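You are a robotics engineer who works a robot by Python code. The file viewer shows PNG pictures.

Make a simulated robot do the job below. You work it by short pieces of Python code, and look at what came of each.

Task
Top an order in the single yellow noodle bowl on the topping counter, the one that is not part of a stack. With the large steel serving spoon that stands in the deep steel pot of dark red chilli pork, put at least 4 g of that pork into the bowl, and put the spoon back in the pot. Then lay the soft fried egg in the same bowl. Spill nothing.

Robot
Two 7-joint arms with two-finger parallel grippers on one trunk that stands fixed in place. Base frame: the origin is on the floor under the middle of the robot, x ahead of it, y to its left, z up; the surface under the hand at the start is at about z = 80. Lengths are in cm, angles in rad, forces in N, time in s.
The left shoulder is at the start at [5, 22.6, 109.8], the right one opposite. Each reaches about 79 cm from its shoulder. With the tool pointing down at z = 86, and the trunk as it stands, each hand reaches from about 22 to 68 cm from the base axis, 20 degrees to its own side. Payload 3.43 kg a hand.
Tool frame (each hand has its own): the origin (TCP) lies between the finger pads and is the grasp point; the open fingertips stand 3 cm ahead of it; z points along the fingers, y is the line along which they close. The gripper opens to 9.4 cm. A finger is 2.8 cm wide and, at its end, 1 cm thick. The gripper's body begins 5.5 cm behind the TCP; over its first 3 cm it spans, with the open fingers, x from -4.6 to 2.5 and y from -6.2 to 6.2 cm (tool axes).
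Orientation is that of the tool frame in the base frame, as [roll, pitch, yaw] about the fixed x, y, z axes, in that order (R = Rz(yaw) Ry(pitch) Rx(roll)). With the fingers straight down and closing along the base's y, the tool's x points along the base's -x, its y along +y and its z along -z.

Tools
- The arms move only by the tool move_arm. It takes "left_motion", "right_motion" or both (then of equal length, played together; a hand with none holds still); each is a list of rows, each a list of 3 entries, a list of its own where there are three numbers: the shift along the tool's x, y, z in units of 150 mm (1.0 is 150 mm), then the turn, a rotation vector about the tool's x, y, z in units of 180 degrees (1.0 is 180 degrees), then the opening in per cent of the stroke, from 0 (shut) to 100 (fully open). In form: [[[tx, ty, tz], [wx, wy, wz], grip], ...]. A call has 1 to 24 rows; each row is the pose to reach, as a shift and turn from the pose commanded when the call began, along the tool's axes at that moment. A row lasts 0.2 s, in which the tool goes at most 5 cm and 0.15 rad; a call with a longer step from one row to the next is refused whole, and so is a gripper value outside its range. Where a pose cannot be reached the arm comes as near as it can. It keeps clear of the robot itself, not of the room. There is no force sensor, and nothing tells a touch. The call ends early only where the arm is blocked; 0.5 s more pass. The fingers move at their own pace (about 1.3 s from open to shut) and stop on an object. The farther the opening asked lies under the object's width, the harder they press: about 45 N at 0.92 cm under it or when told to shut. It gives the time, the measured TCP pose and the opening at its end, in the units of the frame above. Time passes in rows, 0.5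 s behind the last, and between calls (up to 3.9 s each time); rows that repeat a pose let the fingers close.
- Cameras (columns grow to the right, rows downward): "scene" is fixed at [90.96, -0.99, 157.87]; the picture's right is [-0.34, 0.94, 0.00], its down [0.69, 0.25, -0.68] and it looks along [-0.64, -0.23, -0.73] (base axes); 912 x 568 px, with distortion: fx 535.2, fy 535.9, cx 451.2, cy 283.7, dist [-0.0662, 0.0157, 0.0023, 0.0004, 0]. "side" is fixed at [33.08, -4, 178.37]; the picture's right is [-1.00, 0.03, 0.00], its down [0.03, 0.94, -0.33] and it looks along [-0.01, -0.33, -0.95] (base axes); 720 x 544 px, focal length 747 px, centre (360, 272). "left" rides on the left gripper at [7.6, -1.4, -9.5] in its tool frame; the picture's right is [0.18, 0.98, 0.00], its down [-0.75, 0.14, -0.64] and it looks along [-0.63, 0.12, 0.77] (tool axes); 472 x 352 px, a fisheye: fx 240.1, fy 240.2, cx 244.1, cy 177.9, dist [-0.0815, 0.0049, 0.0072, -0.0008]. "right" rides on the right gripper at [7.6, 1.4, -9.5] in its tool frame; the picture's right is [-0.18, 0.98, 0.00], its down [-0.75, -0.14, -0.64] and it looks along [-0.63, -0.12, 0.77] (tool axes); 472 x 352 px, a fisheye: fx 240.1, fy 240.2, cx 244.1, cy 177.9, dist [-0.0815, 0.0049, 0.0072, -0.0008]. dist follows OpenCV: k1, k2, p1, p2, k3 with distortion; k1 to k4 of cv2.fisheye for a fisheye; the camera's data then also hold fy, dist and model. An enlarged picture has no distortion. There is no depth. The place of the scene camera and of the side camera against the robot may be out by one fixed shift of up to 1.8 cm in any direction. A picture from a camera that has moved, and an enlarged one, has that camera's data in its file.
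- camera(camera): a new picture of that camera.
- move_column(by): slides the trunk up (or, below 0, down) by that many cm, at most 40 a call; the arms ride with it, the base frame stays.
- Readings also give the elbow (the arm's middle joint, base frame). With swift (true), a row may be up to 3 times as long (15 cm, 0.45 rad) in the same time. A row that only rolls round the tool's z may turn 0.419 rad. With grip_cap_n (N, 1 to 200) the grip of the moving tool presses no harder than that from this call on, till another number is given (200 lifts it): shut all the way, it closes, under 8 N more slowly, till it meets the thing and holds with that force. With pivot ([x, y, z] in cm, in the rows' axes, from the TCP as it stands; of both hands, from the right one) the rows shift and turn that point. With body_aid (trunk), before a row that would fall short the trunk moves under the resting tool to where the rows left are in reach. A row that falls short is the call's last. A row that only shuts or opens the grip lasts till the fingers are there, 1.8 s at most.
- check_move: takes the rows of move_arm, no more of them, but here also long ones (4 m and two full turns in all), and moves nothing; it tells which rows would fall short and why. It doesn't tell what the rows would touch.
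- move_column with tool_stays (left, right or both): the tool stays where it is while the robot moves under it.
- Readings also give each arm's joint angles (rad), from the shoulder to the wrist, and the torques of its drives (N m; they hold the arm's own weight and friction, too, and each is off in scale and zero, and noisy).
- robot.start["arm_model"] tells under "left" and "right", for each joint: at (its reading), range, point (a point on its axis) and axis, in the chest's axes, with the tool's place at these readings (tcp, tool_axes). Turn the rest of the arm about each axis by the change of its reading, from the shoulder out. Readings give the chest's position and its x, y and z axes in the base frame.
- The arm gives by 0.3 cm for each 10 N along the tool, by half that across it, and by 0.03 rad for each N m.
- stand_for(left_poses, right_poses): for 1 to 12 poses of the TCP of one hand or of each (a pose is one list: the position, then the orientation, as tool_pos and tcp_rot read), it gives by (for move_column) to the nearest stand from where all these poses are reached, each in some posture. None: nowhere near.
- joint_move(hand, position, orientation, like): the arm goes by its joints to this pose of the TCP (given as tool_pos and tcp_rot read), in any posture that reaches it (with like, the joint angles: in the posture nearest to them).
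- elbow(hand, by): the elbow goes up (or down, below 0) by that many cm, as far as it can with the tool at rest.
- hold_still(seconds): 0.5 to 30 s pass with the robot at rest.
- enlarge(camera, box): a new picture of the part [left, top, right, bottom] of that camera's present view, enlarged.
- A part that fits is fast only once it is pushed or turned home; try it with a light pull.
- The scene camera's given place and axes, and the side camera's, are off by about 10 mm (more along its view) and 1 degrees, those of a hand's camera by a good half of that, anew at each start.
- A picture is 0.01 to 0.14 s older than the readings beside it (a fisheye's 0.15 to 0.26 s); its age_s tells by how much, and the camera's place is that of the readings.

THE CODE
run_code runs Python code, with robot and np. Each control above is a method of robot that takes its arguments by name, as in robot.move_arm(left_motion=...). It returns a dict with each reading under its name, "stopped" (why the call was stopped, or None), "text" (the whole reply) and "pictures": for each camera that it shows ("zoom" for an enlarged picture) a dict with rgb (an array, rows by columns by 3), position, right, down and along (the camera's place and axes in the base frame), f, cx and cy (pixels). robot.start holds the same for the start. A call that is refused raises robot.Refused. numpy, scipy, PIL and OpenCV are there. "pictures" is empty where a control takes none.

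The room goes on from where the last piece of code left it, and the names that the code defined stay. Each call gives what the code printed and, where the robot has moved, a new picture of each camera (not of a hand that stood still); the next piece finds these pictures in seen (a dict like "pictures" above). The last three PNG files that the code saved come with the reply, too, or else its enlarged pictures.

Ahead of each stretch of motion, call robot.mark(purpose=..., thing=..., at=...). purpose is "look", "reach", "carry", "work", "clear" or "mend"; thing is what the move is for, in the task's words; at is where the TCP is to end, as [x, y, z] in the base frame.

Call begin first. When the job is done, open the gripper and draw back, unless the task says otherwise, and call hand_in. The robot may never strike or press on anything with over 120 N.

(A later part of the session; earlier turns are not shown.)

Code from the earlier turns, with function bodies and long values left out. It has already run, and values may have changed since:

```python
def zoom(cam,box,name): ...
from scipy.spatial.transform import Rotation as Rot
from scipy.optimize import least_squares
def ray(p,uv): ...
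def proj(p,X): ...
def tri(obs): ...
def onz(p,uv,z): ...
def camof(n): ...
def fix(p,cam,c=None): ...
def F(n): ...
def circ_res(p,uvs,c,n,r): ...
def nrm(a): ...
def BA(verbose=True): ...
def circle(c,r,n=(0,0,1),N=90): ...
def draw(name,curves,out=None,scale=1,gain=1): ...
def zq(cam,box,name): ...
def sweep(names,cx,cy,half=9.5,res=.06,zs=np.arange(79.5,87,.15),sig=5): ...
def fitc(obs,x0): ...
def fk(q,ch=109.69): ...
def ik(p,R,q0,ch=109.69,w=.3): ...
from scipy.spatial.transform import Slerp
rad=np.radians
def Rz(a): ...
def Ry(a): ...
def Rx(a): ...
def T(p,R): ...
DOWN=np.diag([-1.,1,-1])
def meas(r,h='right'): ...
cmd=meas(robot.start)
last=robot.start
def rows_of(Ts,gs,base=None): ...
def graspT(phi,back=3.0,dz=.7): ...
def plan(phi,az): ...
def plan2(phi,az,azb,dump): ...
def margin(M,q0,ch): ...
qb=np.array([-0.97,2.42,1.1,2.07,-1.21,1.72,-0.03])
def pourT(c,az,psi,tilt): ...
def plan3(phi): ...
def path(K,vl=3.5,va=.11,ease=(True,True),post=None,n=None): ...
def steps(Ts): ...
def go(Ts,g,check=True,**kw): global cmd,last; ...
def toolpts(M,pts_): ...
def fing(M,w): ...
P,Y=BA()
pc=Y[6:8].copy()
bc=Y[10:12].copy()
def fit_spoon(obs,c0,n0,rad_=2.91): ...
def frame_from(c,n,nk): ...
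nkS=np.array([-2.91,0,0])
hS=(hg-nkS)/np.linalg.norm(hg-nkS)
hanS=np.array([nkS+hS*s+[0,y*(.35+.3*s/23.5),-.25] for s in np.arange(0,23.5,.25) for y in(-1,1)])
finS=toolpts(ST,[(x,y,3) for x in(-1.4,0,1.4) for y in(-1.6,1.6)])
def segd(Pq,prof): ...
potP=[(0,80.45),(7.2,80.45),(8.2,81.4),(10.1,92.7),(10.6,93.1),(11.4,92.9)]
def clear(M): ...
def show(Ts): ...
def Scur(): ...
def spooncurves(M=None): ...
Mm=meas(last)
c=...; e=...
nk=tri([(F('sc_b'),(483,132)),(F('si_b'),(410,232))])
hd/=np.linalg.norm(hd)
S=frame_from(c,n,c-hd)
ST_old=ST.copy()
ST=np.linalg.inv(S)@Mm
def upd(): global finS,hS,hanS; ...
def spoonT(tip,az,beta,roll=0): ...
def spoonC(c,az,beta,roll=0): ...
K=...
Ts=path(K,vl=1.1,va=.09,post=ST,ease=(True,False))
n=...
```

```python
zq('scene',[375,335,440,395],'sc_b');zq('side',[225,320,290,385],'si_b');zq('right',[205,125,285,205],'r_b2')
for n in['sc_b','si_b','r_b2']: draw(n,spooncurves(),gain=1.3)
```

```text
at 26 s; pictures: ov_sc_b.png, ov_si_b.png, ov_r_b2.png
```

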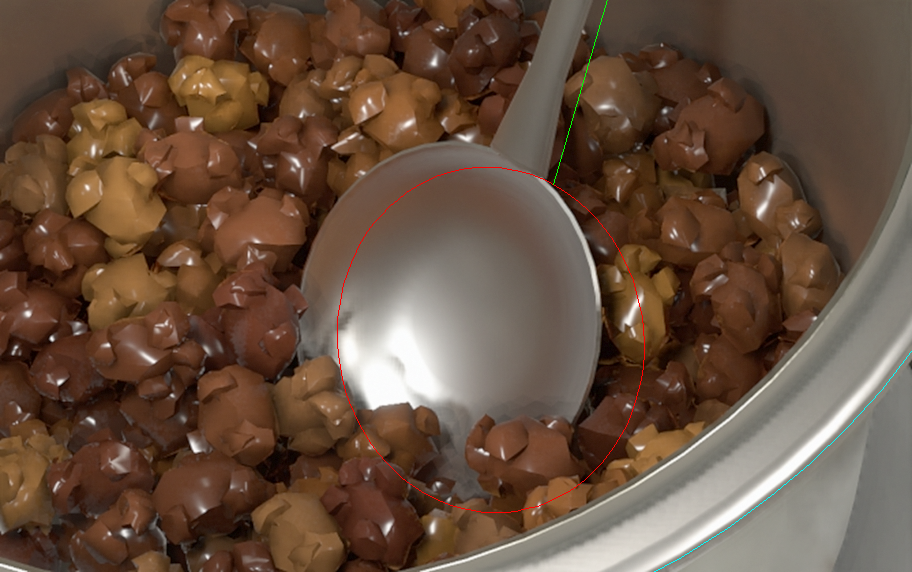

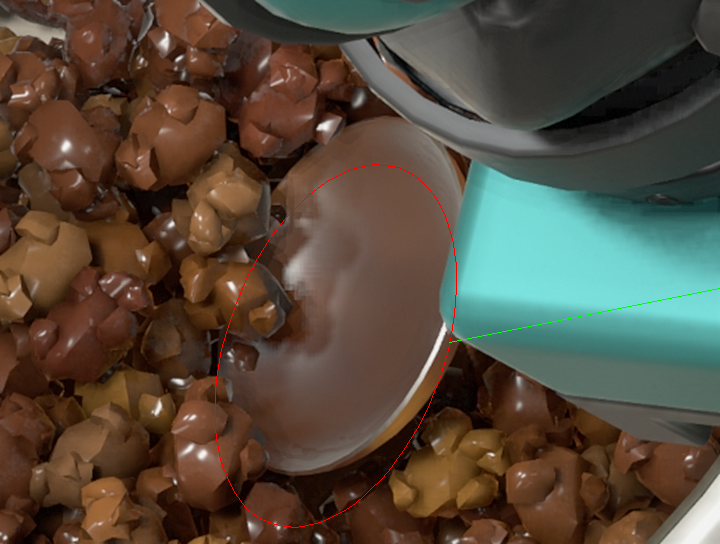

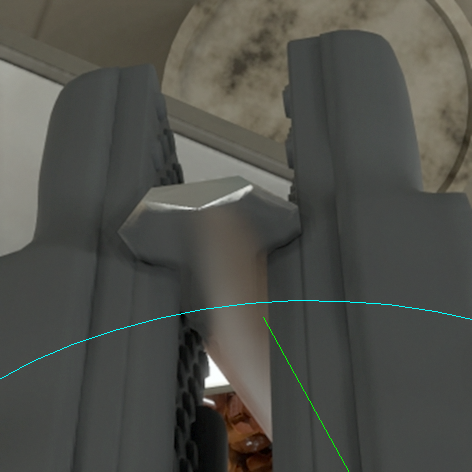

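```python
K=[Scur()]+[spoonT(p,a,b) for p,a,b in [((51,-25.5,81.3),-12,36),((53.5,-25.9,81.75),-13,29),((54.8,-26.5,83.2),-16,23),((55.1,-27.7,86),-23,14.5),((54.6,-29.4,89.6),-32,4)]]
Ts=path(K,vl=1.1,va=.09,post=ST,ease=(False,True));show(Ts)
assert min(clear(M)[0].min() for M in Ts)>.3
robot.mark(purpose='work',thing='scoop chilli pork with the spoon',at=Ts[-1][:3,3].tolist())
r=go(Ts,0)
zq('scene',[310,290,470,430],'sc_a');zq('side',[155,265,335,420],'si_a')
for n in['sc_a','si_a']: draw(n,spooncurves(),gain=1.3)
```

```text
tip [ 49.26 -25.41  81.31] ypr [-12.  41.  -0.] clear [0.79 1.16 7.25] low 81.2 tcp [ 33.59 -22.06 102.89]
tip [ 50.38 -25.46  81.31] ypr [-12.  38.  -0.] clear [0.75 1.15 6.41] low 81.2 tcp [ 33.62 -21.87 102.01]
tip [ 51.51 -25.53  81.42] ypr [-12.  34.   0.] clear [0.83 1.16 5.6 ] low 81.3 tcp [ 33.7  -21.69 101.19]
tip [ 52.65 -25.71  81.61] ypr [-13.  31.  -0.] clear [0.94 1.17 4.79] low 81.4 tcp [ 33.88 -21.51 100.39]
tip [ 53.65 -25.94  81.89] ypr [-13.  28.   0.] clear [1.14 1.02 4.03] low 81.6 tcp [ 33.92 -21.28  99.55]
tip [ 54.52 -26.3   82.79] ypr [-15.  25.   0.] clear [0.89 1.05 3.74] low 82.4 tcp [ 33.92 -20.73  99.13]
tip [ 54.85 -26.72  83.82] ypr [-17.  21.   0.] clear [0.81 0.9  3.83] low 83.3 tcp [ 33.56 -20.03  98.81]
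tip [ 54.99 -27.21  84.99] ypr [-20.  18.   0.] clear [0.89 0.8  4.09] low 84.4 tcp [ 33.26 -19.13  98.59]
tip [ 55.02 -27.72  86.15] ypr [-23.  14.  -0.] clear [1.05 0.74 4.39] low 85.4 tcp [ 33.03 -18.21  98.35]
tip [ 54.95 -28.24  87.27] ypr [-26.  11.  -0.] clear [1.26 0.7  4.67] low 86.4 tcp [ 32.86 -17.36  98.06]
tip [ 54.8  -28.76  88.39] ypr [-29.   8.  -0.] clear [1.53 0.69 4.94] low 87.4 tcp [ 32.77 -16.54  97.76]
tip [ 54.63 -29.16  89.22] ypr [-31.   5.   0.] clear [1.76 0.72 5.13] low 88.1 tcp [ 32.73 -15.96  97.52]
tip [ 54.52 -29.35  89.61] ypr [-32.   4.   0.] clear [1.87 0.74 5.22] low 88.4 tcp [ 32.73 -15.7   97.41]
13 rows; steps (np.float64(0.9741240115260185), 0.07985936727391772)
t 28.5 stopped None pos [ 32.71 -15.69  97.47] err [-0.02  0.01  0.06] deg [-0.04  0.39  0.55] w 1.24
 q [-0.742, 2.505, 0.981, 2.389, -1.391, 1.241, -1.009] tau [8.2, 1.17, 4.53, -2.37, -0.62, -0.42, -0.06] chest [0.0, 0.07, 109.84]
at 29 s; pictures: scene, right, side, ov_sc_a.png, ov_si_a.png
```

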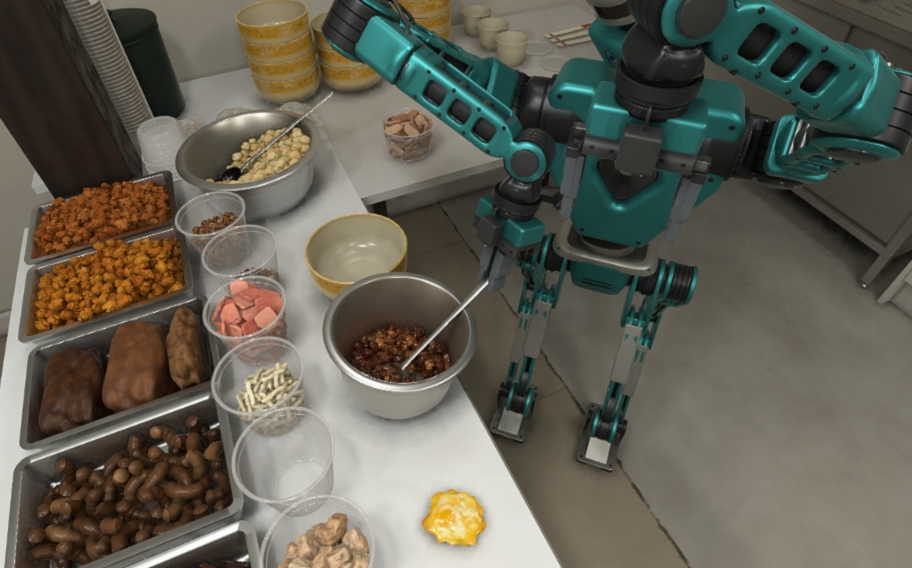

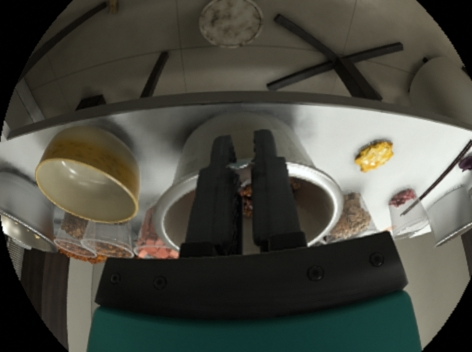

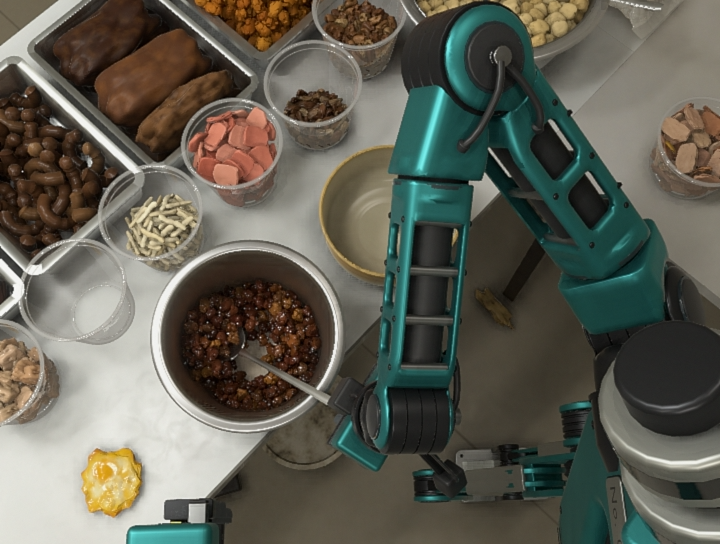

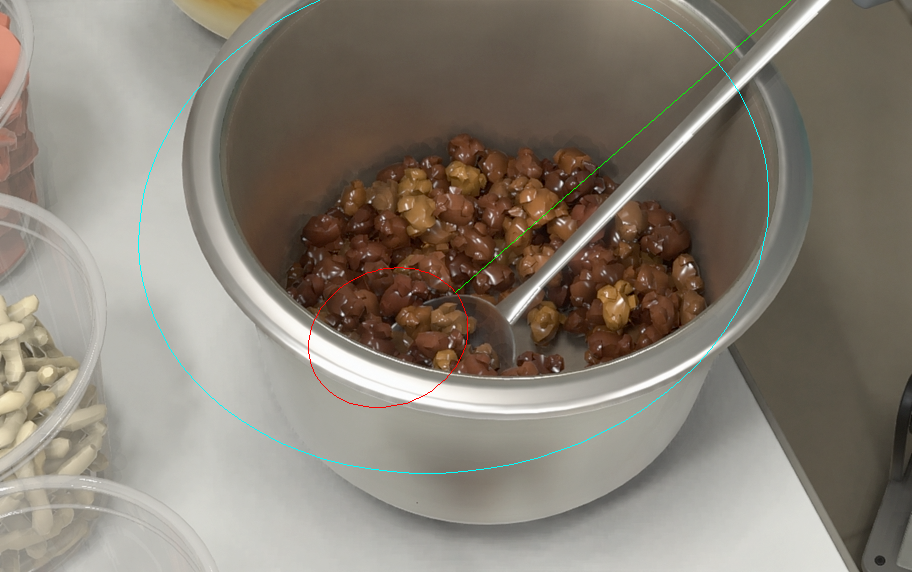

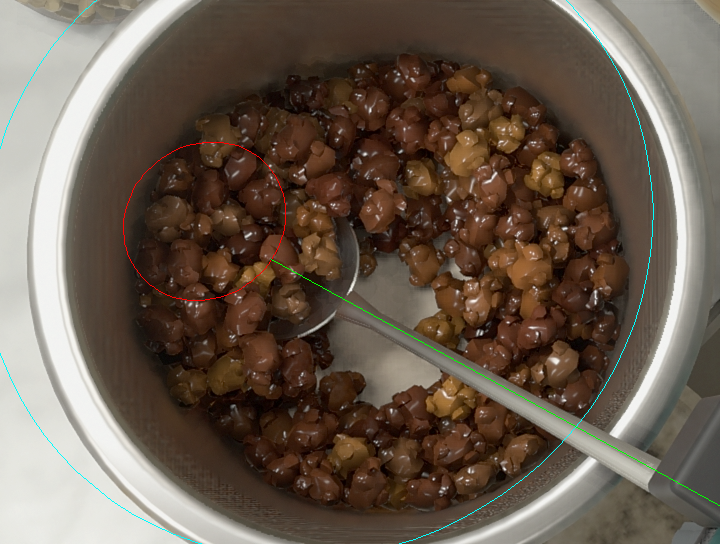

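```python
zq('scene',[300,255,500,430],'sc_p3');zq('side',[140,230,400,440],'si_p3');zq('right',[140,95,360,265],'r_p3')
for n in['sc_p3','si_p3','r_p3']: draw(n,[circle([*pc,Y[8]],Y[9]),circle([*pc,80.2],8)],gain=1.3,scale=2 if n[0]=='r' else 1)
```

```text
at 33 s; pictures: ov_sc_p3.png, ov_si_p3.png, ov_r_p3.png
```

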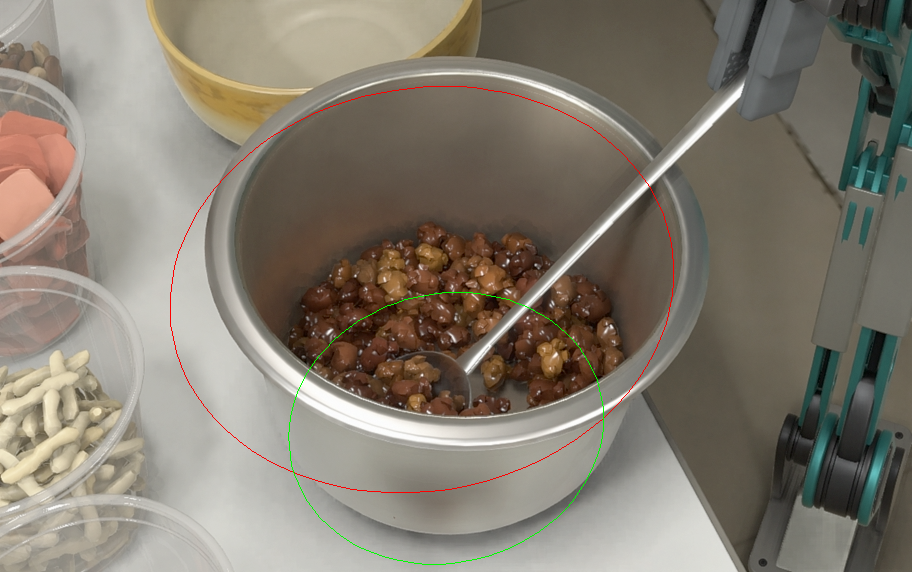

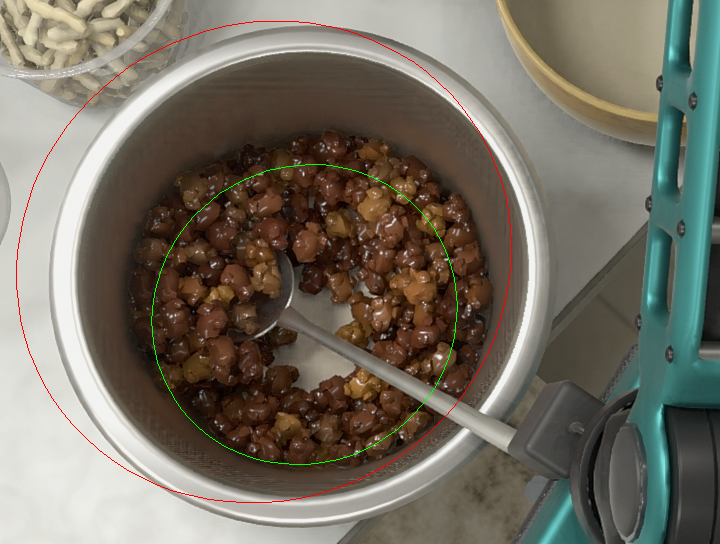

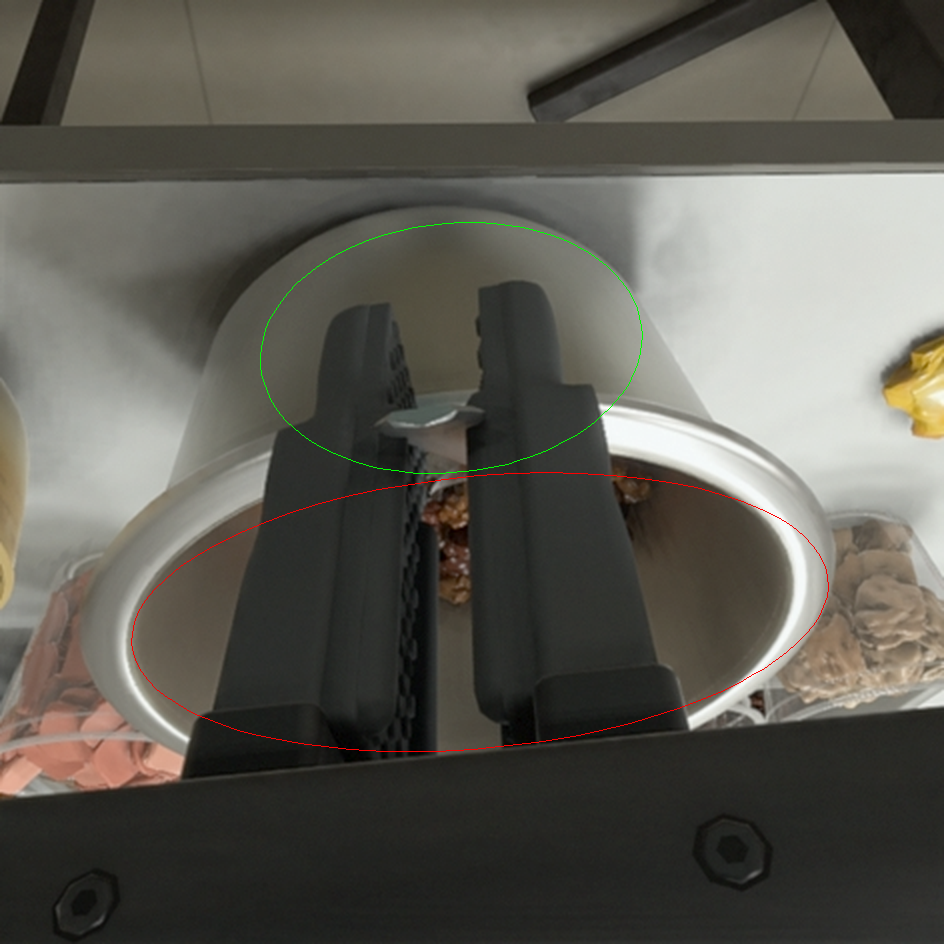

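```python
obs={'sc_p3':[(205,240),(225,175),(290,103),(370,68),(460,56),(560,72),(650,132),(700,205),(708,265),(685,340),(620,403),(540,438),(450,448),(350,425),(265,368),(220,300)],
'si_p3':[(310,26),(220,45),(130,105),(70,195),(50,290),(70,385),(130,465),(220,514),(310,525),(400,503),(480,447),(535,360),(552,270),(535,175),(480,90),(400,42)]}
f=lambda x:np.concatenate([circ_res(F(n),u,x[:3],nrm(x[3:5]),x[5]) for n,u in obs.items()])
s=least_squares(f,[45.5,-26,93.5,-.1,.05,11.4]);print(s.x,nrm(s.x[3:5]),np.degrees(np.arccos(nrm(s.x[3:5])[2])),np.abs(s.fun).max())
pn=nrm(s.x[3:5]);prc=s.x[:3].copy();print('foot centre',prc-12.7*pn)
nk=tri([(F('sc_a'),(503,314)),(F('si_a'),(345,303))]);print('neck',nk)
Mm=meas(last);S=Mm@np.linalg.inv(ST);print('neck model',toolpts(S,[nkS]))
nt=(np.linalg.inv(Mm)@np.r_[nk[0],1])[:3];nm=(np.linalg.inv(ST)@np.r_[nkS,1])[:3];print(nt,nm)
g=np.array([0,0,.55]);print(np.degrees(np.arctan2(-(nt-g)[0],(nt-g)[2])),np.degrees(np.arctan2(-(nm-g)[0],(nm-g)[2])),np.linalg.norm(nt-g),np.linalg.norm(nm-g))
hd=nk[0]-toolpts(Mm,[g])[0];print('slope',np.degrees(np.arcsin(-hd[2]/np.linalg.norm(hd))))
e1=onz(F('sc_p3'),(643,390),80.2);e2=onz(F('sc_p3'),(738,570),80.2);print('edge',e1,e2,onz(F('si_p3'),(648,222),80.2),onz(F('r_p3'),(10,91),80.2),onz(F('r_p3'),(460,87),80.2))
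ed=(e2-e1)/np.linalg.norm(e2-e1);en=np.array([ed[1],-ed[0],0]);print('pot centre from edge',(np.r_[pc,80.2]-e1)@en,(prc-12.7*pn-e1)@en)
```

```text
[ 45.33 -25.92  93.8   -0.06   0.11  11.38] [-0.06  0.11  0.99] 7.047478076786356 0.21667458613715274
foot centre [ 46.1  -27.27  81.2 ]
neck (array([ 47.48, -25.62,  86.08]), array([0.03, 0.03]))
neck model [[ 49.46 -26.37  89.94]]
[-13.88  -0.43  15.93] [-16.94   0.09  12.82]
42.06388985896731 54.095678472299504 20.71579941406369 20.91998519365701
slope 31.614908097413252
edge [ 42.19 -18.24  80.2 ] [ 50.1  -10.53  80.2 ] [ 29.15 -31.24  80.2 ] [ 30.14 -30.11  80.2 ] [51.54 -9.01 80.2 ]
pot centre from edge 9.881925046988176 9.19830264119258
at 33 s; pictures: none, as the robot has not moved
```

```python
def reseat(nkW,M):
    """turn the spoon in the grip so that its neck lies at the measured place"""
    global ST
    TS=np.linalg.inv(ST);g=np.array([0,0,.55]);nt=(np.linalg.inv(M)@np.r_[nkW,1])[:3];nm=(TS@np.r_[nkS,1])[:3]
    a=(nm-g)/np.linalg.norm(nm-g);b=(nt-g)/np.linalg.norm(nt-g);ax=np.cross(a,b)
    R=Rot.from_rotvec(ax/np.linalg.norm(ax)*np.arcsin(np.linalg.norm(ax))).as_matrix()
    R2=R@TS[:3,:3];TS=T(nt-R2@nkS,R2);ST=np.linalg.inv(TS);upd()
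    print('phi',np.degrees(np.arctan2(-b[0],b[2])),'side',np.degrees(np.arcsin(b[1])),'len',np.linalg.norm(nt-g))
reseat(nk[0],Mm)
S=Scur();print(Rot.from_matrix(S[:3,:3]).as_euler('ZYX',degrees=True),S[:3,3])
d=np.array([.3,-.25,1.]);Ts=[]
for z in [.15,.4,.7,1.0,1.3,1.6,2.0,2.5,3.1,3.7,4.1,4.3]:
    M=cmd.copy();M[:3,3]+=d*z;Ts.append(M)
show(Ts[3::2])
robot.mark(purpose='mend',thing='lift the spoon off the rim of the tilted pot',at=Ts[-1][:3,3].tolist())
r=go(Ts,0)
zq('scene',[300,265,490,430],'sc_a');zq('side',[130,235,360,430],'si_a')
for n in['sc_a','si_a']: draw(n,spooncurves(),gain=1.3)
```

```text
handle angle 15.17538779805339 [-0.97  0.    0.26]
phi 42.06388985896731 side -1.1983513833851929 len 20.71579941406369
[-33.29  16.05  -0.54] [ 49.96 -27.11  85.34]
tip [ 52.6  -28.89  85.54] ypr [-33.  16.  -1.] clear [3.1  0.   5.35] low 84.9 tcp [ 33.03 -15.95  98.41]
tip [ 52.78 -29.04  86.14] ypr [-33.  16.  -1.] clear [3.01 0.62 5.54] low 85.5 tcp [ 33.21 -16.1   99.01]
tip [ 53.05 -29.27  87.04] ypr [-33.  16.  -1.] clear [2.87 1.57 5.93] low 86.4 tcp [ 33.48 -16.32  99.91]
tip [ 53.41 -29.57  88.24] ypr [-33.  16.  -1.] clear [2.65 2.84 6.64] low 87.6 tcp [ 33.84 -16.62 101.11]
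tip [ 53.59 -29.72  88.84] ypr [-33.  16.  -1.] clear [2.53 3.47 7.06] low 88.2 tcp [ 34.02 -16.77 101.71]
12 rows; steps (np.float64(0.6441273166075242), 0.0)
t 35.5 stopped None pos [ 34.03 -16.63 101.75] err [0.01 0.14 0.04] deg [-0.04  0.1   0.16] w 1.23
 q [-0.717, 2.417, 1.086, 2.314, -1.295, 1.382, -1.152] tau [8.7, 1.9, 4.47, -3.78, -0.4, 0.12, 0.04] chest [0.01, 0.08, 109.82]
at 36 s; pictures: scene, right, side, ov_sc_a.png, ov_si_a.png
```

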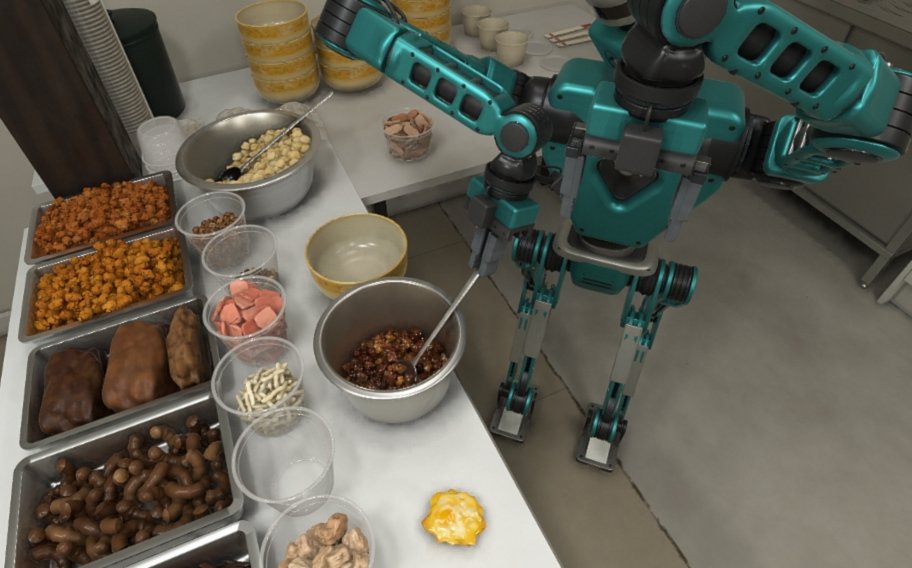

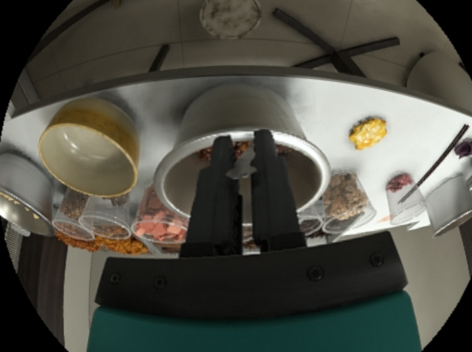

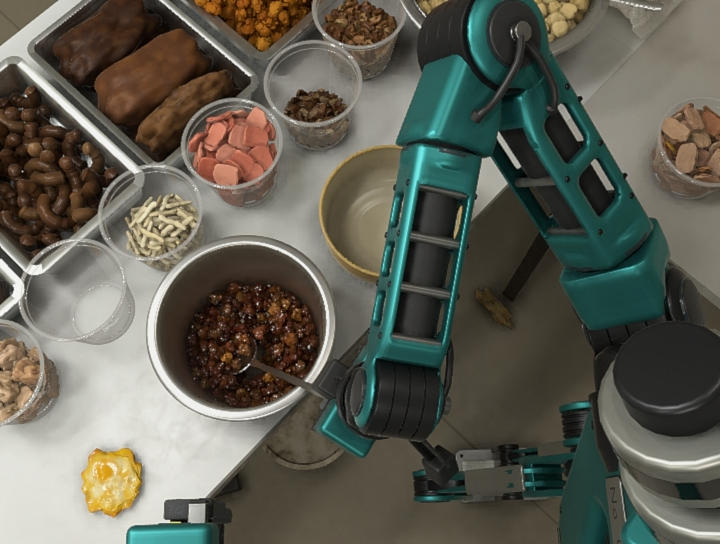

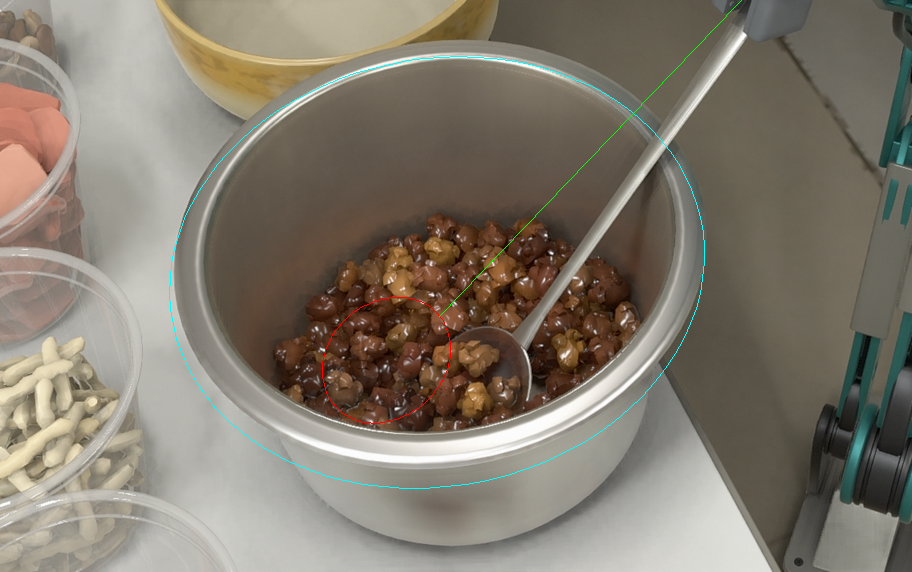

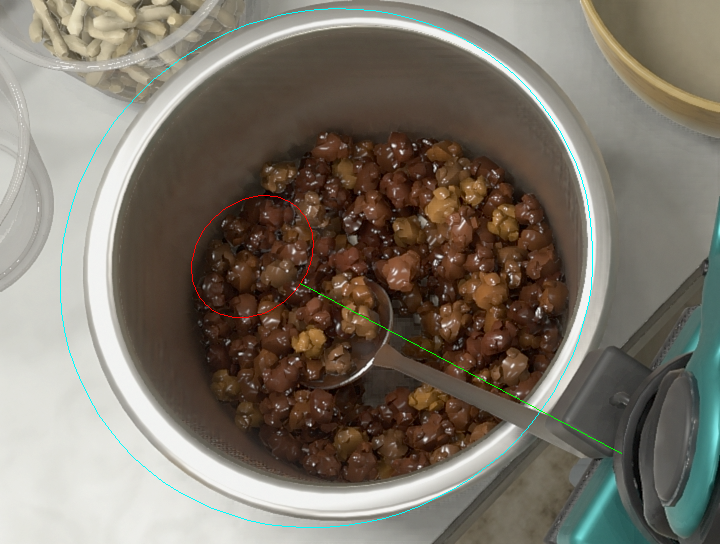

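```python
nk=tri([(F('sc_a'),(521,341)),(F('si_a'),(382,355))]);print('neck',nk)
Mm=meas(last);reseat(nk[0],Mm);S=Mm@np.linalg.inv(ST);print(Rot.from_matrix(S[:3,:3]).as_euler('ZYX',degrees=True),S[:3,3])
obs={'sc_a':[(176,250),(200,180),(260,110),(350,57),(455,41),(560,60),(645,115),(692,190),(703,255),(675,350),(610,417),(520,458),(430,468),(330,447),(240,393),(190,320)],
'si_a':[(350,1),(250,22),(160,85),(100,180),(84,260),(105,360),(165,445),(250,500),(350,518),(450,497),(530,440),(590,345),(611,250),(595,160),(540,75),(450,16)]}
f=lambda x:np.concatenate([circ_res(F(n),u,x[:3],nrm(x[3:5]),x[5]) for n,u in obs.items()])
s=least_squares(f,[45.5,-26,93.5,-.1,.05,11.4]);print(s.x,np.degrees(np.arccos(nrm(s.x[3:5])[2])),np.abs(s.fun).max())
zq('right',[205,120,295,210],'r_b3');zq('scene',[450,230,520,300],'sc_g');zq('side',[215,320,290,390],'si_b')
draw('r_b3',spooncurves(),gain=1.8,scale=2);draw('sc_g',spooncurves()+fing(Mm,1.23),gain=1.3);draw('si_b',spooncurves(),gain=1.4)
```

```text
neck (array([ 45.96, -24.23,  85.64]), array([0.02, 0.02]))
handle angle 15.175387798053393 [-0.97  0.    0.26]
phi 25.303990893328432 side -0.4452804618841122 len 20.940422335837795
[-32.46  32.9    0.23] [ 48.03 -25.54  84.06]
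[ 46.39 -27.24  92.85  -0.     0.08  11.25] 4.656670942925043 0.24111719936036974
at 40 s; pictures: ov_r_b3.png, ov_sc_g.png, ov_si_b.png
```

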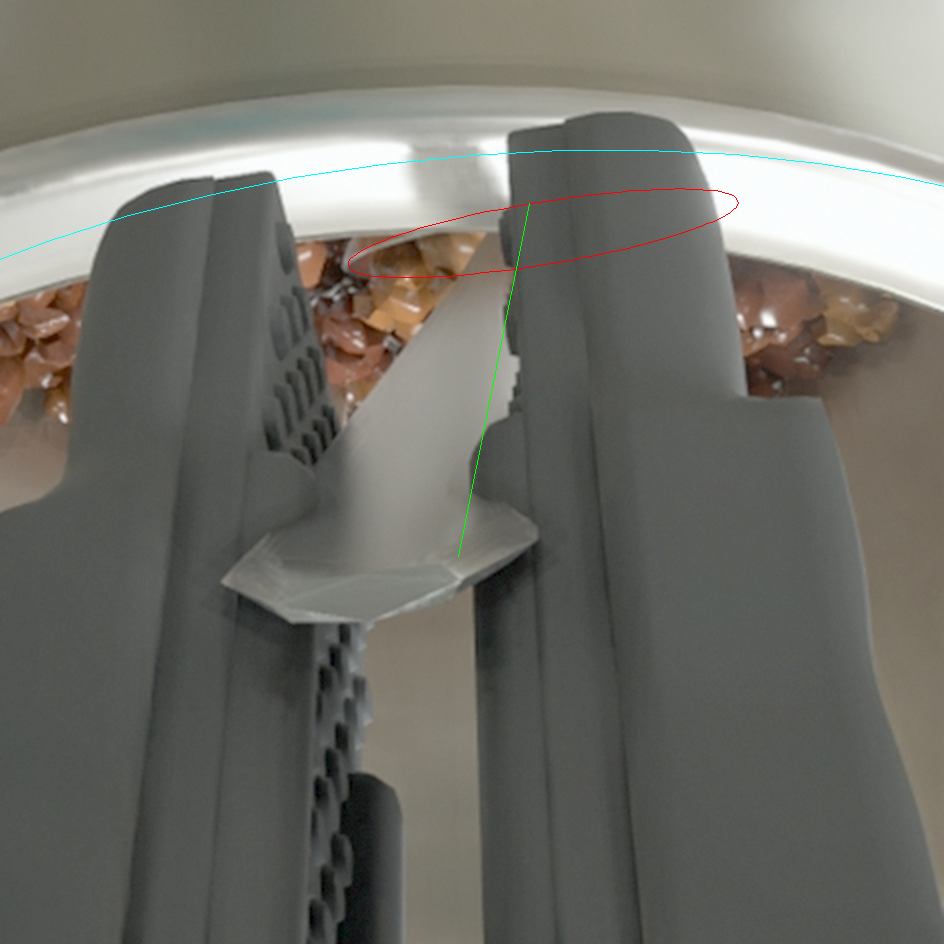

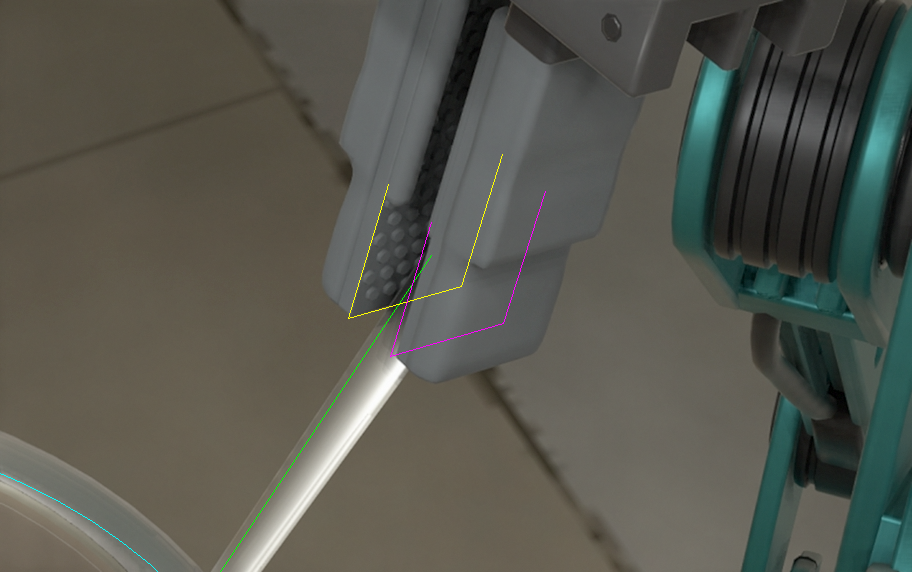

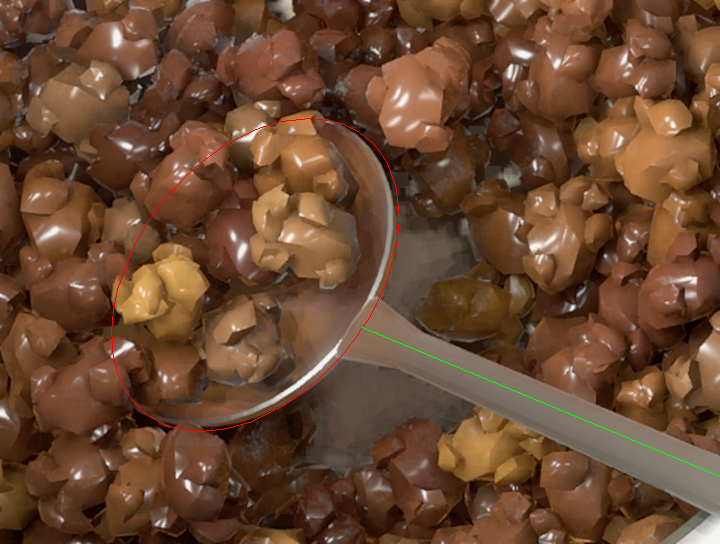

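```python
f=lambda x:np.concatenate([circ_res(F(n),u,x[:3],nrm([0,0]),x[3]) for n,u in obs.items()])
s=least_squares(f,[46,-27,93,11.4]);print(s.x,np.abs(s.fun).max())
pc0=pc.copy();pc=s.x[:2].copy();Y[8]=s.x[2]
o,d=ray(F('r_b3'),(190,298));b=(o-nk[0])@d;t=-b-np.sqrt(b*b-((o-nk[0])@(o-nk[0])-23.53**2));E=o+t*d
Mi=np.linalg.inv(Mm);Et=(Mi@np.r_[E,1])[:3];nt=(Mi@np.r_[nk[0],1])[:3];print('end',E,Et,'neck',nt)
hd=(nk[0]-E)/23.53;print('slope',np.degrees(np.arcsin(-hd[2])),'az',np.degrees(np.arctan2(hd[1],hd[0])))
HA=15.5
def midST(phi,back=7.5,dz=1.0):
    hS_=np.array([-np.cos(rad(HA)),0,np.sin(rad(HA))]);R=Ry(-(90-HA-phi))@DOWN
    return T(nkS+hS_*back-R[:,2]*dz,R)
STm=midST(57)
def spoonR(c,az,beta,roll=0): return T(np.array(c),Rz(az)@Ry(beta+HA)@Rx(roll)@Ry(-HA))
for b_,r_ in [(20,105),(35,112),(20,-105),(35,-112),(50,-120),(90,0),(80,0)]:
    out=[]
    for a in [-60,-80,-100,-120,-140]:
        M=spoonR([*bc,87.5],a,b_,r_)@STm;m,q=margin(M,qb+np.array([0,0,0,0,0,0,r_/60]),109.7);out.append('%5.2f %s'%(m,np.round(M[:3,3]-19*M[:3,2])))
    print(b_,r_,' | '.join(out))
for a in [-60,-80,-100,-120,-140]:
    M=spoonR([*bc,91.5],a,0)@STm;print(a,margin(M,qb,109.7))
```

```text
[ 46.4  -27.35  92.85  11.37] 0.4294005312069184
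end [ 32.24 -15.53 102.66] [ 1.75 -0.03 -1.47] neck [-8.95 -0.16 19.48]
slope 46.33090782436095 az -32.38621019261359
20 105 -1.36 [  4. -34.  96.] | -1.60 [  9. -27.  96.] | -0.22 [ 16. -21.  96.] | -0.11 [ 24. -19.  96.] | -0.07 [ 33. -19.  96.]
35 112 -1.30 [  6. -35. 100.] | -1.04 [ 10. -28. 100.] | -0.27 [ 16. -23. 100.] | -0.04 [ 24. -20. 100.] | -0.00 [ 32. -21. 100.]
20 -105 -0.04 [ 31. -19.  96.] | -0.04 [ 39. -21.  96.] | -0.07 [ 46. -27.  96.] | -0.11 [ 51. -34.  96.] | -0.19 [ 53. -43.  96.]
35 -112  0.00 [ 31. -20. 100.] | -0.01 [ 39. -23. 100.] | -0.03 [ 45. -28. 100.] | -0.06 [ 49. -35. 100.] | -0.11 [ 51. -43. 100.]
50 -120  0.07 [ 32. -23. 103.] |  0.05 [ 38. -25. 103.] |  0.03 [ 44. -30. 103.] |  0.01 [ 48. -37. 103.] | -0.02 [ 49. -44. 103.]
90 0 -0.07 [ 38. -62. 104.] |  0.02 [ 31. -64. 104.] |  0.22 [ 24. -64. 104.] |  0.38 [ 17. -62. 104.] | -12.67 [ 11. -57. 104.]
80 0  0.14 [ 37. -59. 107.] |  0.09 [ 31. -61. 107.] |  0.25 [ 24. -61. 107.] |  0.39 [ 19. -59. 107.] |  0.43 [ 14. -55. 107.]
-60 (np.float64(-0.21043540550486123), array([-1.  ,  1.39,  1.22,  2.72, -1.7 ,  1.88, -1.16]))
-80 (np.float64(-0.060538027648891005), array([-0.93,  1.67,  1.07,  2.57, -1.62,  1.83, -0.69]))
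-100 (np.float64(0.13651986757445325), array([-0.88,  1.84,  0.95,  2.38, -1.53,  1.76, -0.39]))
-120 (np.float64(0.3472433360405256), array([-0.76,  1.98,  0.74,  2.17, -1.42,  1.66, -0.19]))
-140 (np.float64(0.46282645550439055), array([-0.66,  2.1 ,  0.52,  1.96, -1.27,  1.54, -0.06]))
at 40 s; pictures: none, as the robot has not moved
```

```python
hS=np.array([-np.cos(rad(HA)),0,np.sin(rad(HA))]);nkS=np.array([-2.95,0,0])
hanS=np.array([nkS+hS*s+[0,y*(.3+.4*s/23.5),-.25] for s in np.arange(0,23.5,.25) for y in(-1,1)])
R_=Rz(-32.4)@Ry(46.33-HA);S=T(nk[0]-R_@nkS,R_)
ST=np.linalg.inv(S)@Mm;gS=nkS+hS*21.9;gT=(np.linalg.inv(ST)@np.r_[gS,1])[:3];print(S[:3,3],gT)
finS=toolpts(ST,[(x,y,3) for x in(-1.4,0,1.4) for y in(-1.6,1.6)])
S=Scur()
K=[S,spoonC((49.0,-26.2,83.0),-29,29.5),spoonC((50.6,-27.2,82.55),-23,25.0)]
Ss=path(K,vl=.7,va=.04);Ts=[];ST0=ST.copy()
for i,Sx in enumerate(Ss):
    a=12*(i+1)/len(Ss);ST=T(gS,np.eye(3))@T([0,0,0],Ry(a))@T(-gS,np.eye(3))@ST0
    finS=toolpts(ST,[(x,y,3) for x in(-1.4,0,1.4) for y in(-1.6,1.6)])
    Ts.append(Sx@ST);show(Ts[-1:])
print(np.degrees(np.arccos(-Ts[-1][2,2])))
```

```text
[ 48.1  -25.59  84.13] [ 1.01 -0.03 -0.02]
tip [ 50.37 -27.11  82.43] ypr [-32.  31.  -0.] clear [1.74 0.4  6.5 ] low 82.2 tcp [ 34.04 -16.93 101.45]
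tip [ 50.65 -27.21  82.03] ypr [-31.  30.  -0.] clear [1.34 0.29 5.9 ] low 81.8 tcp [ 34.08 -17.26 100.92]
tip [ 51.06 -27.37  81.64] ypr [-30.  30.  -0.] clear [0.93 0.19 5.2 ] low 81.4 tcp [ 34.09 -17.73 100.31]
tip [ 51.5  -27.54  81.47] ypr [-28.  29.   0.] clear [0.74 0.21 4.65] low 81.2 tcp [ 34.07 -18.24  99.85]
tip [ 51.97 -27.74  81.35] ypr [-26.  28.   0.] clear [0.59 0.2  4.09] low 81.0 tcp [ 34.   -18.77  99.35]
tip [ 52.46 -27.96  81.29] ypr [-25.  27.   0.] clear [0.5  0.18 3.51] low 81.0 tcp [ 33.89 -19.34  98.81]
tip [ 52.84 -28.14  81.3 ] ypr [-24.  26.   0.] clear [0.48 0.13 3.06] low 80.9 tcp [ 33.79 -19.8   98.39]
tip [ 53.03 -28.23  81.32] ypr [-23.  25.  -0.] clear [0.49 0.11 2.84] low 80.9 tcp [ 33.74 -20.02  98.18]
10.47431389781865
at 40 s; pictures: none, as the robot has not moved
```

```python
K=[S,spoonC((49.0,-26.2,83.05),-29,30.7),spoonC((50.6,-27.2,82.55),-23,26.3)]
Ss=path(K,vl=.7,va=.04);Ts=[]
for i,Sx in enumerate(Ss):
    a=12*(i+1)/len(Ss);ST=T(gS,np.eye(3))@T([0,0,0],Ry(a))@T(-gS,np.eye(3))@ST0
    finS=toolpts(ST,[(x,y,3) for x in(-1.4,0,1.4) for y in(-1.6,1.6)])
    Ts.append(Sx@ST);show(Ts[-1:])
robot.mark(purpose='mend',thing='lay the spoon down in the pot to take a better hold',at=Ts[-1][:3,3].tolist())
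r=go(Ts,0)
zq('scene',[300,265,490,430],'sc_a');zq('side',[130,235,360,430],'si_a')
for n in['sc_a','si_a']: draw(n,spooncurves(),gain=1.3)
```

```text
tip [ 50.37 -27.11  82.44] ypr [-32.  31.  -0.] clear [1.75 0.43 6.52] low 82.2 tcp [ 34.07 -16.94 101.49]
tip [ 50.65 -27.21  82.05] ypr [-31.  31.  -0.] clear [1.36 0.4  5.98] low 81.8 tcp [ 34.18 -17.33 101.07]
tip [ 51.05 -27.36  81.65] ypr [-29.  31.  -0.] clear [0.96 0.48 5.39] low 81.4 tcp [ 34.35 -17.89 100.64]
tip [ 51.48 -27.53  81.43] ypr [-28.  31.   0.] clear [0.74 0.64 4.93] low 81.2 tcp [ 34.48 -18.47 100.33]
tip [ 51.94 -27.73  81.29] ypr [-26.  30.   0.] clear [0.58 0.68 4.39] low 81.0 tcp [ 34.44 -19.01  99.87]
tip [ 52.43 -27.95  81.23] ypr [-25.  28.   0.] clear [0.48 0.61 3.8 ] low 80.9 tcp [ 34.3  -19.54  99.3 ]
tip [ 52.82 -28.13  81.24] ypr [-24.  27.   0.] clear [0.46 0.53 3.32] low 80.9 tcp [ 34.14 -19.96  98.83]
tip [ 53.   -28.22  81.26] ypr [-23.  26.   0.] clear [0.46 0.49 3.07] low 80.9 tcp [ 34.07 -20.16  98.59]
8 rows; steps (np.float64(0.7962617824112433), 0.03532919519145848)
t 41.8 stopped None pos [ 34.02 -20.05  98.63] err [-0.05  0.11  0.04] deg [ 0.46 -0.31  0.47] w 1.24
 q [-0.78, 2.231, 1.009, 2.323, -1.33, 1.353, -1.456] tau [7.39, 2.95, 4.38, -3.99, -0.68, -0.53, -0.26] chest [-0.06, -0.06, 109.81]
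at 42 s; pictures: scene, right, side, ov_sc_a.png, ov_si_a.png
```

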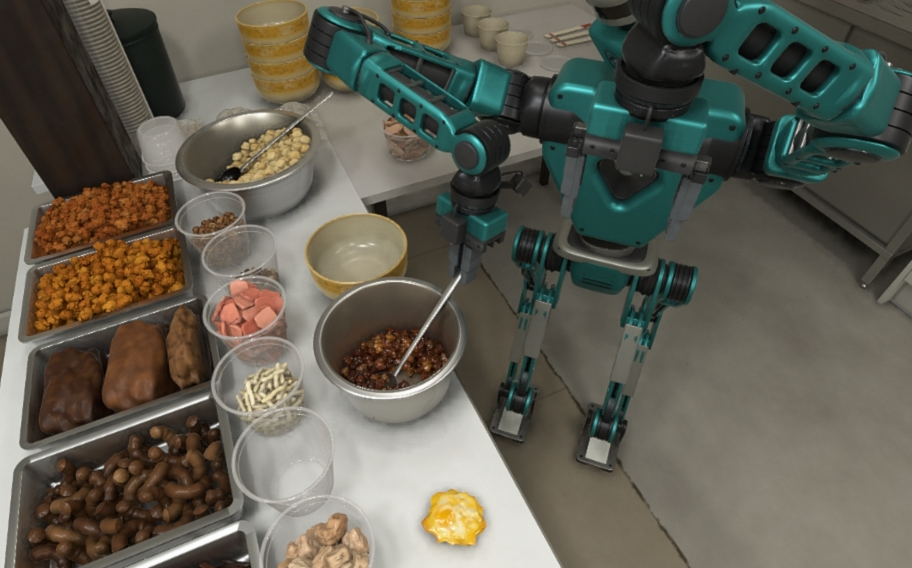

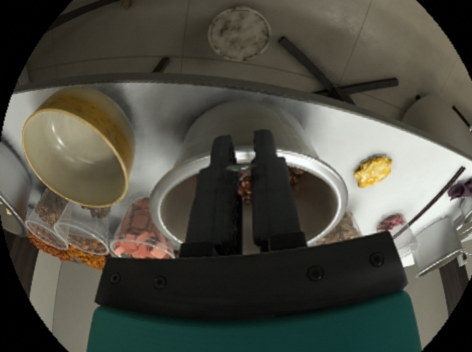

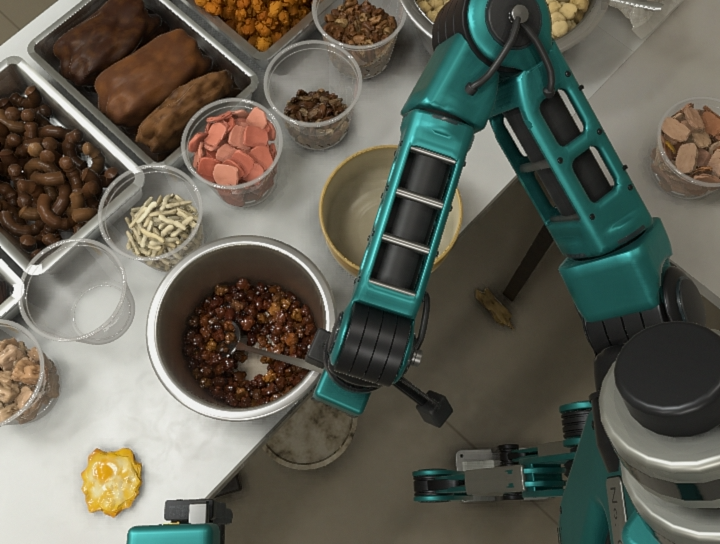

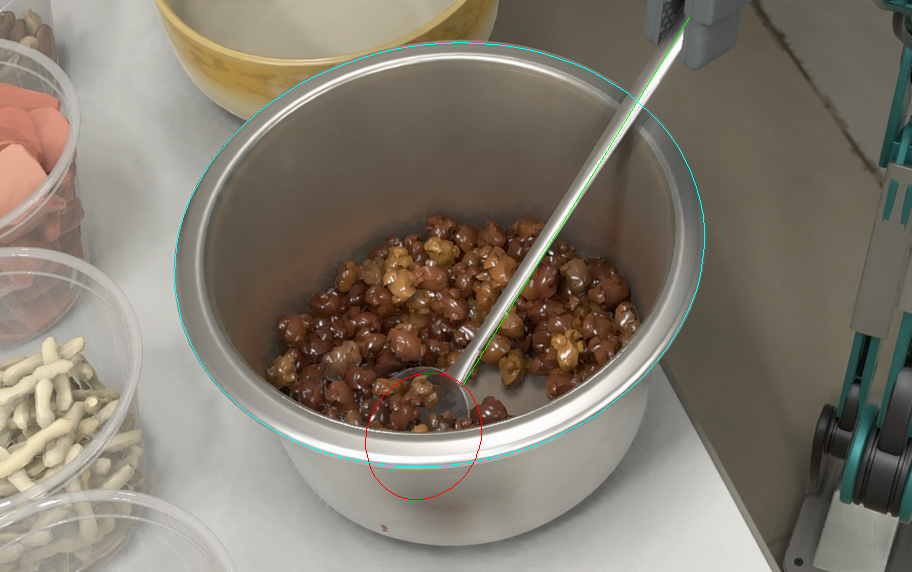

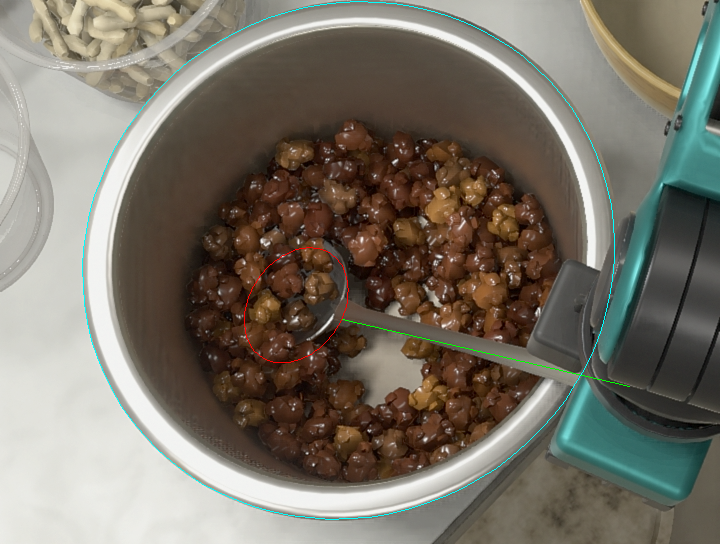

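```python
nk=tri([(F('sc_a'),(457,376)),(F('si_a'),(344,311))]);print('neck',nk)
Mm=meas(last);gW=toolpts(Mm,[gT])[0];hd=nk[0]-gW;print(np.linalg.norm(hd));hd/=np.linalg.norm(hd)
az1=np.degrees(np.arctan2(hd[1],hd[0]));sl1=np.degrees(np.arcsin(-hd[2]));print(az1,sl1)
R_=Rz(az1)@Ry(sl1-.8-HA);S1=T(nk[0]-R_@nkS,R_);G2=S1@STm;print(G2[:3,3],np.degrees(np.arccos(-G2[2,2])))
up=T([*(G2[:2,3]),97.6],G2[:3,:3]);up[:3,3]=G2[:3,3]-G2[:3,2]*5.5
midp=T([38.6,-22.5,98.3],Slerp([0,1],Rot.from_matrix([cmd[:3,:3],G2[:3,:3]]))(.5).as_matrix())
Ts=path([cmd,midp,up],vl=2.2)
def fclear(M,w):
    W=toolpts(M,[(x,y*(w/2+k),z) for x in(-1.4,0,1.4) for y in(-1,1) for k in(0,1.2) for z in(3,2,1,0,-2)])
    return segd(np.c_[np.linalg.norm(W[:,:2]-pc,axis=1),W[:,2]],potP).min()
for M in Ts: print(M[:3,3],'%.2f'%fclear(M,3.4))
assert min(fclear(M,3.4) for M in Ts)>1
robot.mark(purpose='mend',thing='take the spoon nearer its balance point',at=G2[:3,3].tolist())
r=go([cmd.copy()]+Ts,36)
```

```text
neck (array([ 47.96, -26.66,  84.31]), array([0.03, 0.03]))
21.69521517028781
-25.167589160347624 40.78531411681224
[ 42.9  -24.28  90.11] 6.985314116812266
[ 34.75 -20.54  98.58] 2.85
[ 36.19 -21.31  98.52] 2.56
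[ 38.06 -22.25  98.36] 2.24
[ 39.87 -23.08  97.98] 2.00
[ 41.63 -23.84  97.03] 2.18
[ 42.92 -24.35  96.06] 2.74
[ 43.51 -24.56  95.57] 3.11
8 rows; steps (np.float64(2.1396207011456583), 0.05777172229420364)
t 44.6 stopped None pos [ 43.55 -24.51  95.56] err [ 0.04  0.05 -0.01] deg [0.02 0.29 0.08] w 3.4
 q [-0.967, 2.316, 0.904, 1.765, -1.087, 1.365, -1.97] tau [12.01, 2.02, 6.04, -2.17, -0.01, -0.08, 0.08] chest [-0.09, 0.04, 109.73]
at 45 s; pictures: scene, right, side
```

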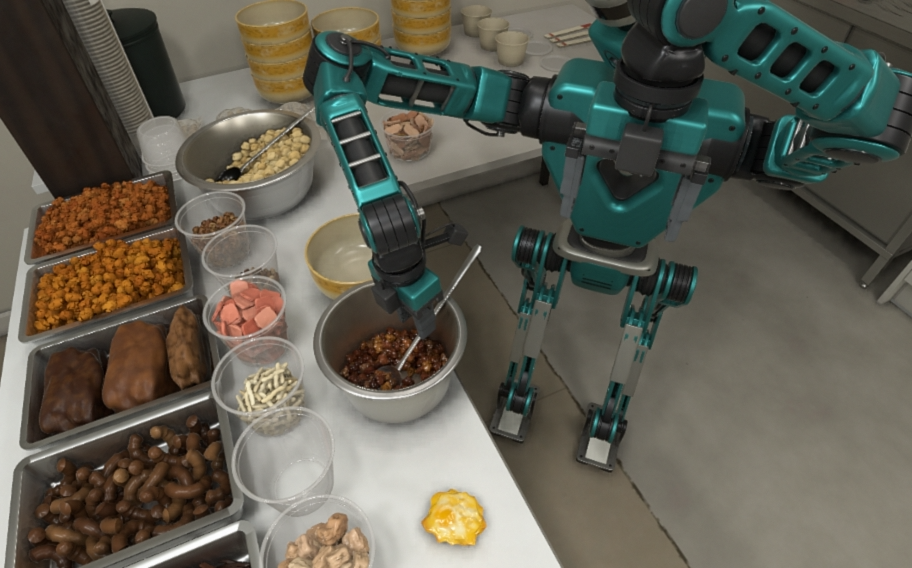

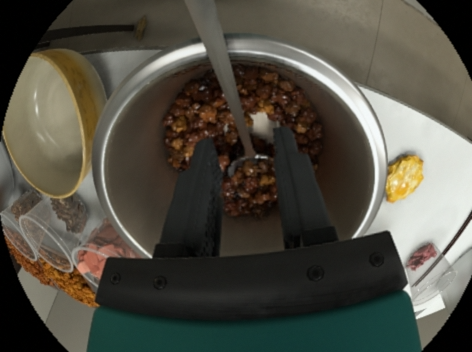

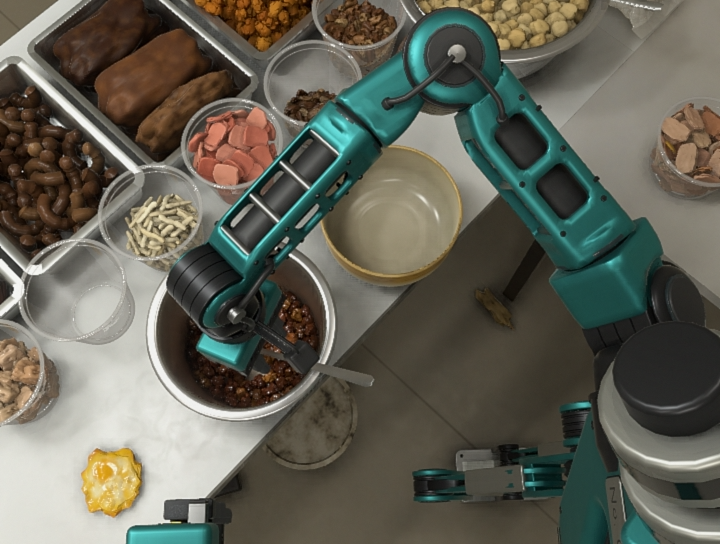

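```python
zq('scene',[365,235,495,400],'sc_c');zq('side',[290,335,390,410],'si_c');zq('right',[175,60,325,220],'r_c')
cs=[circle(S1[:3,3],2.95,S1[:3,2]),toolpts(S1,[nkS,nkS+hS*23.53]),circle([*pc,Y[8]],Y[9])]
draw('sc_c',cs,gain=1.3);draw('si_c',cs,gain=1.3);draw('r_c',cs,gain=1.5,scale=2)
```

```text
at 49 s; pictures: ov_sc_c.png, ov_si_c.png, ov_r_c.png
```

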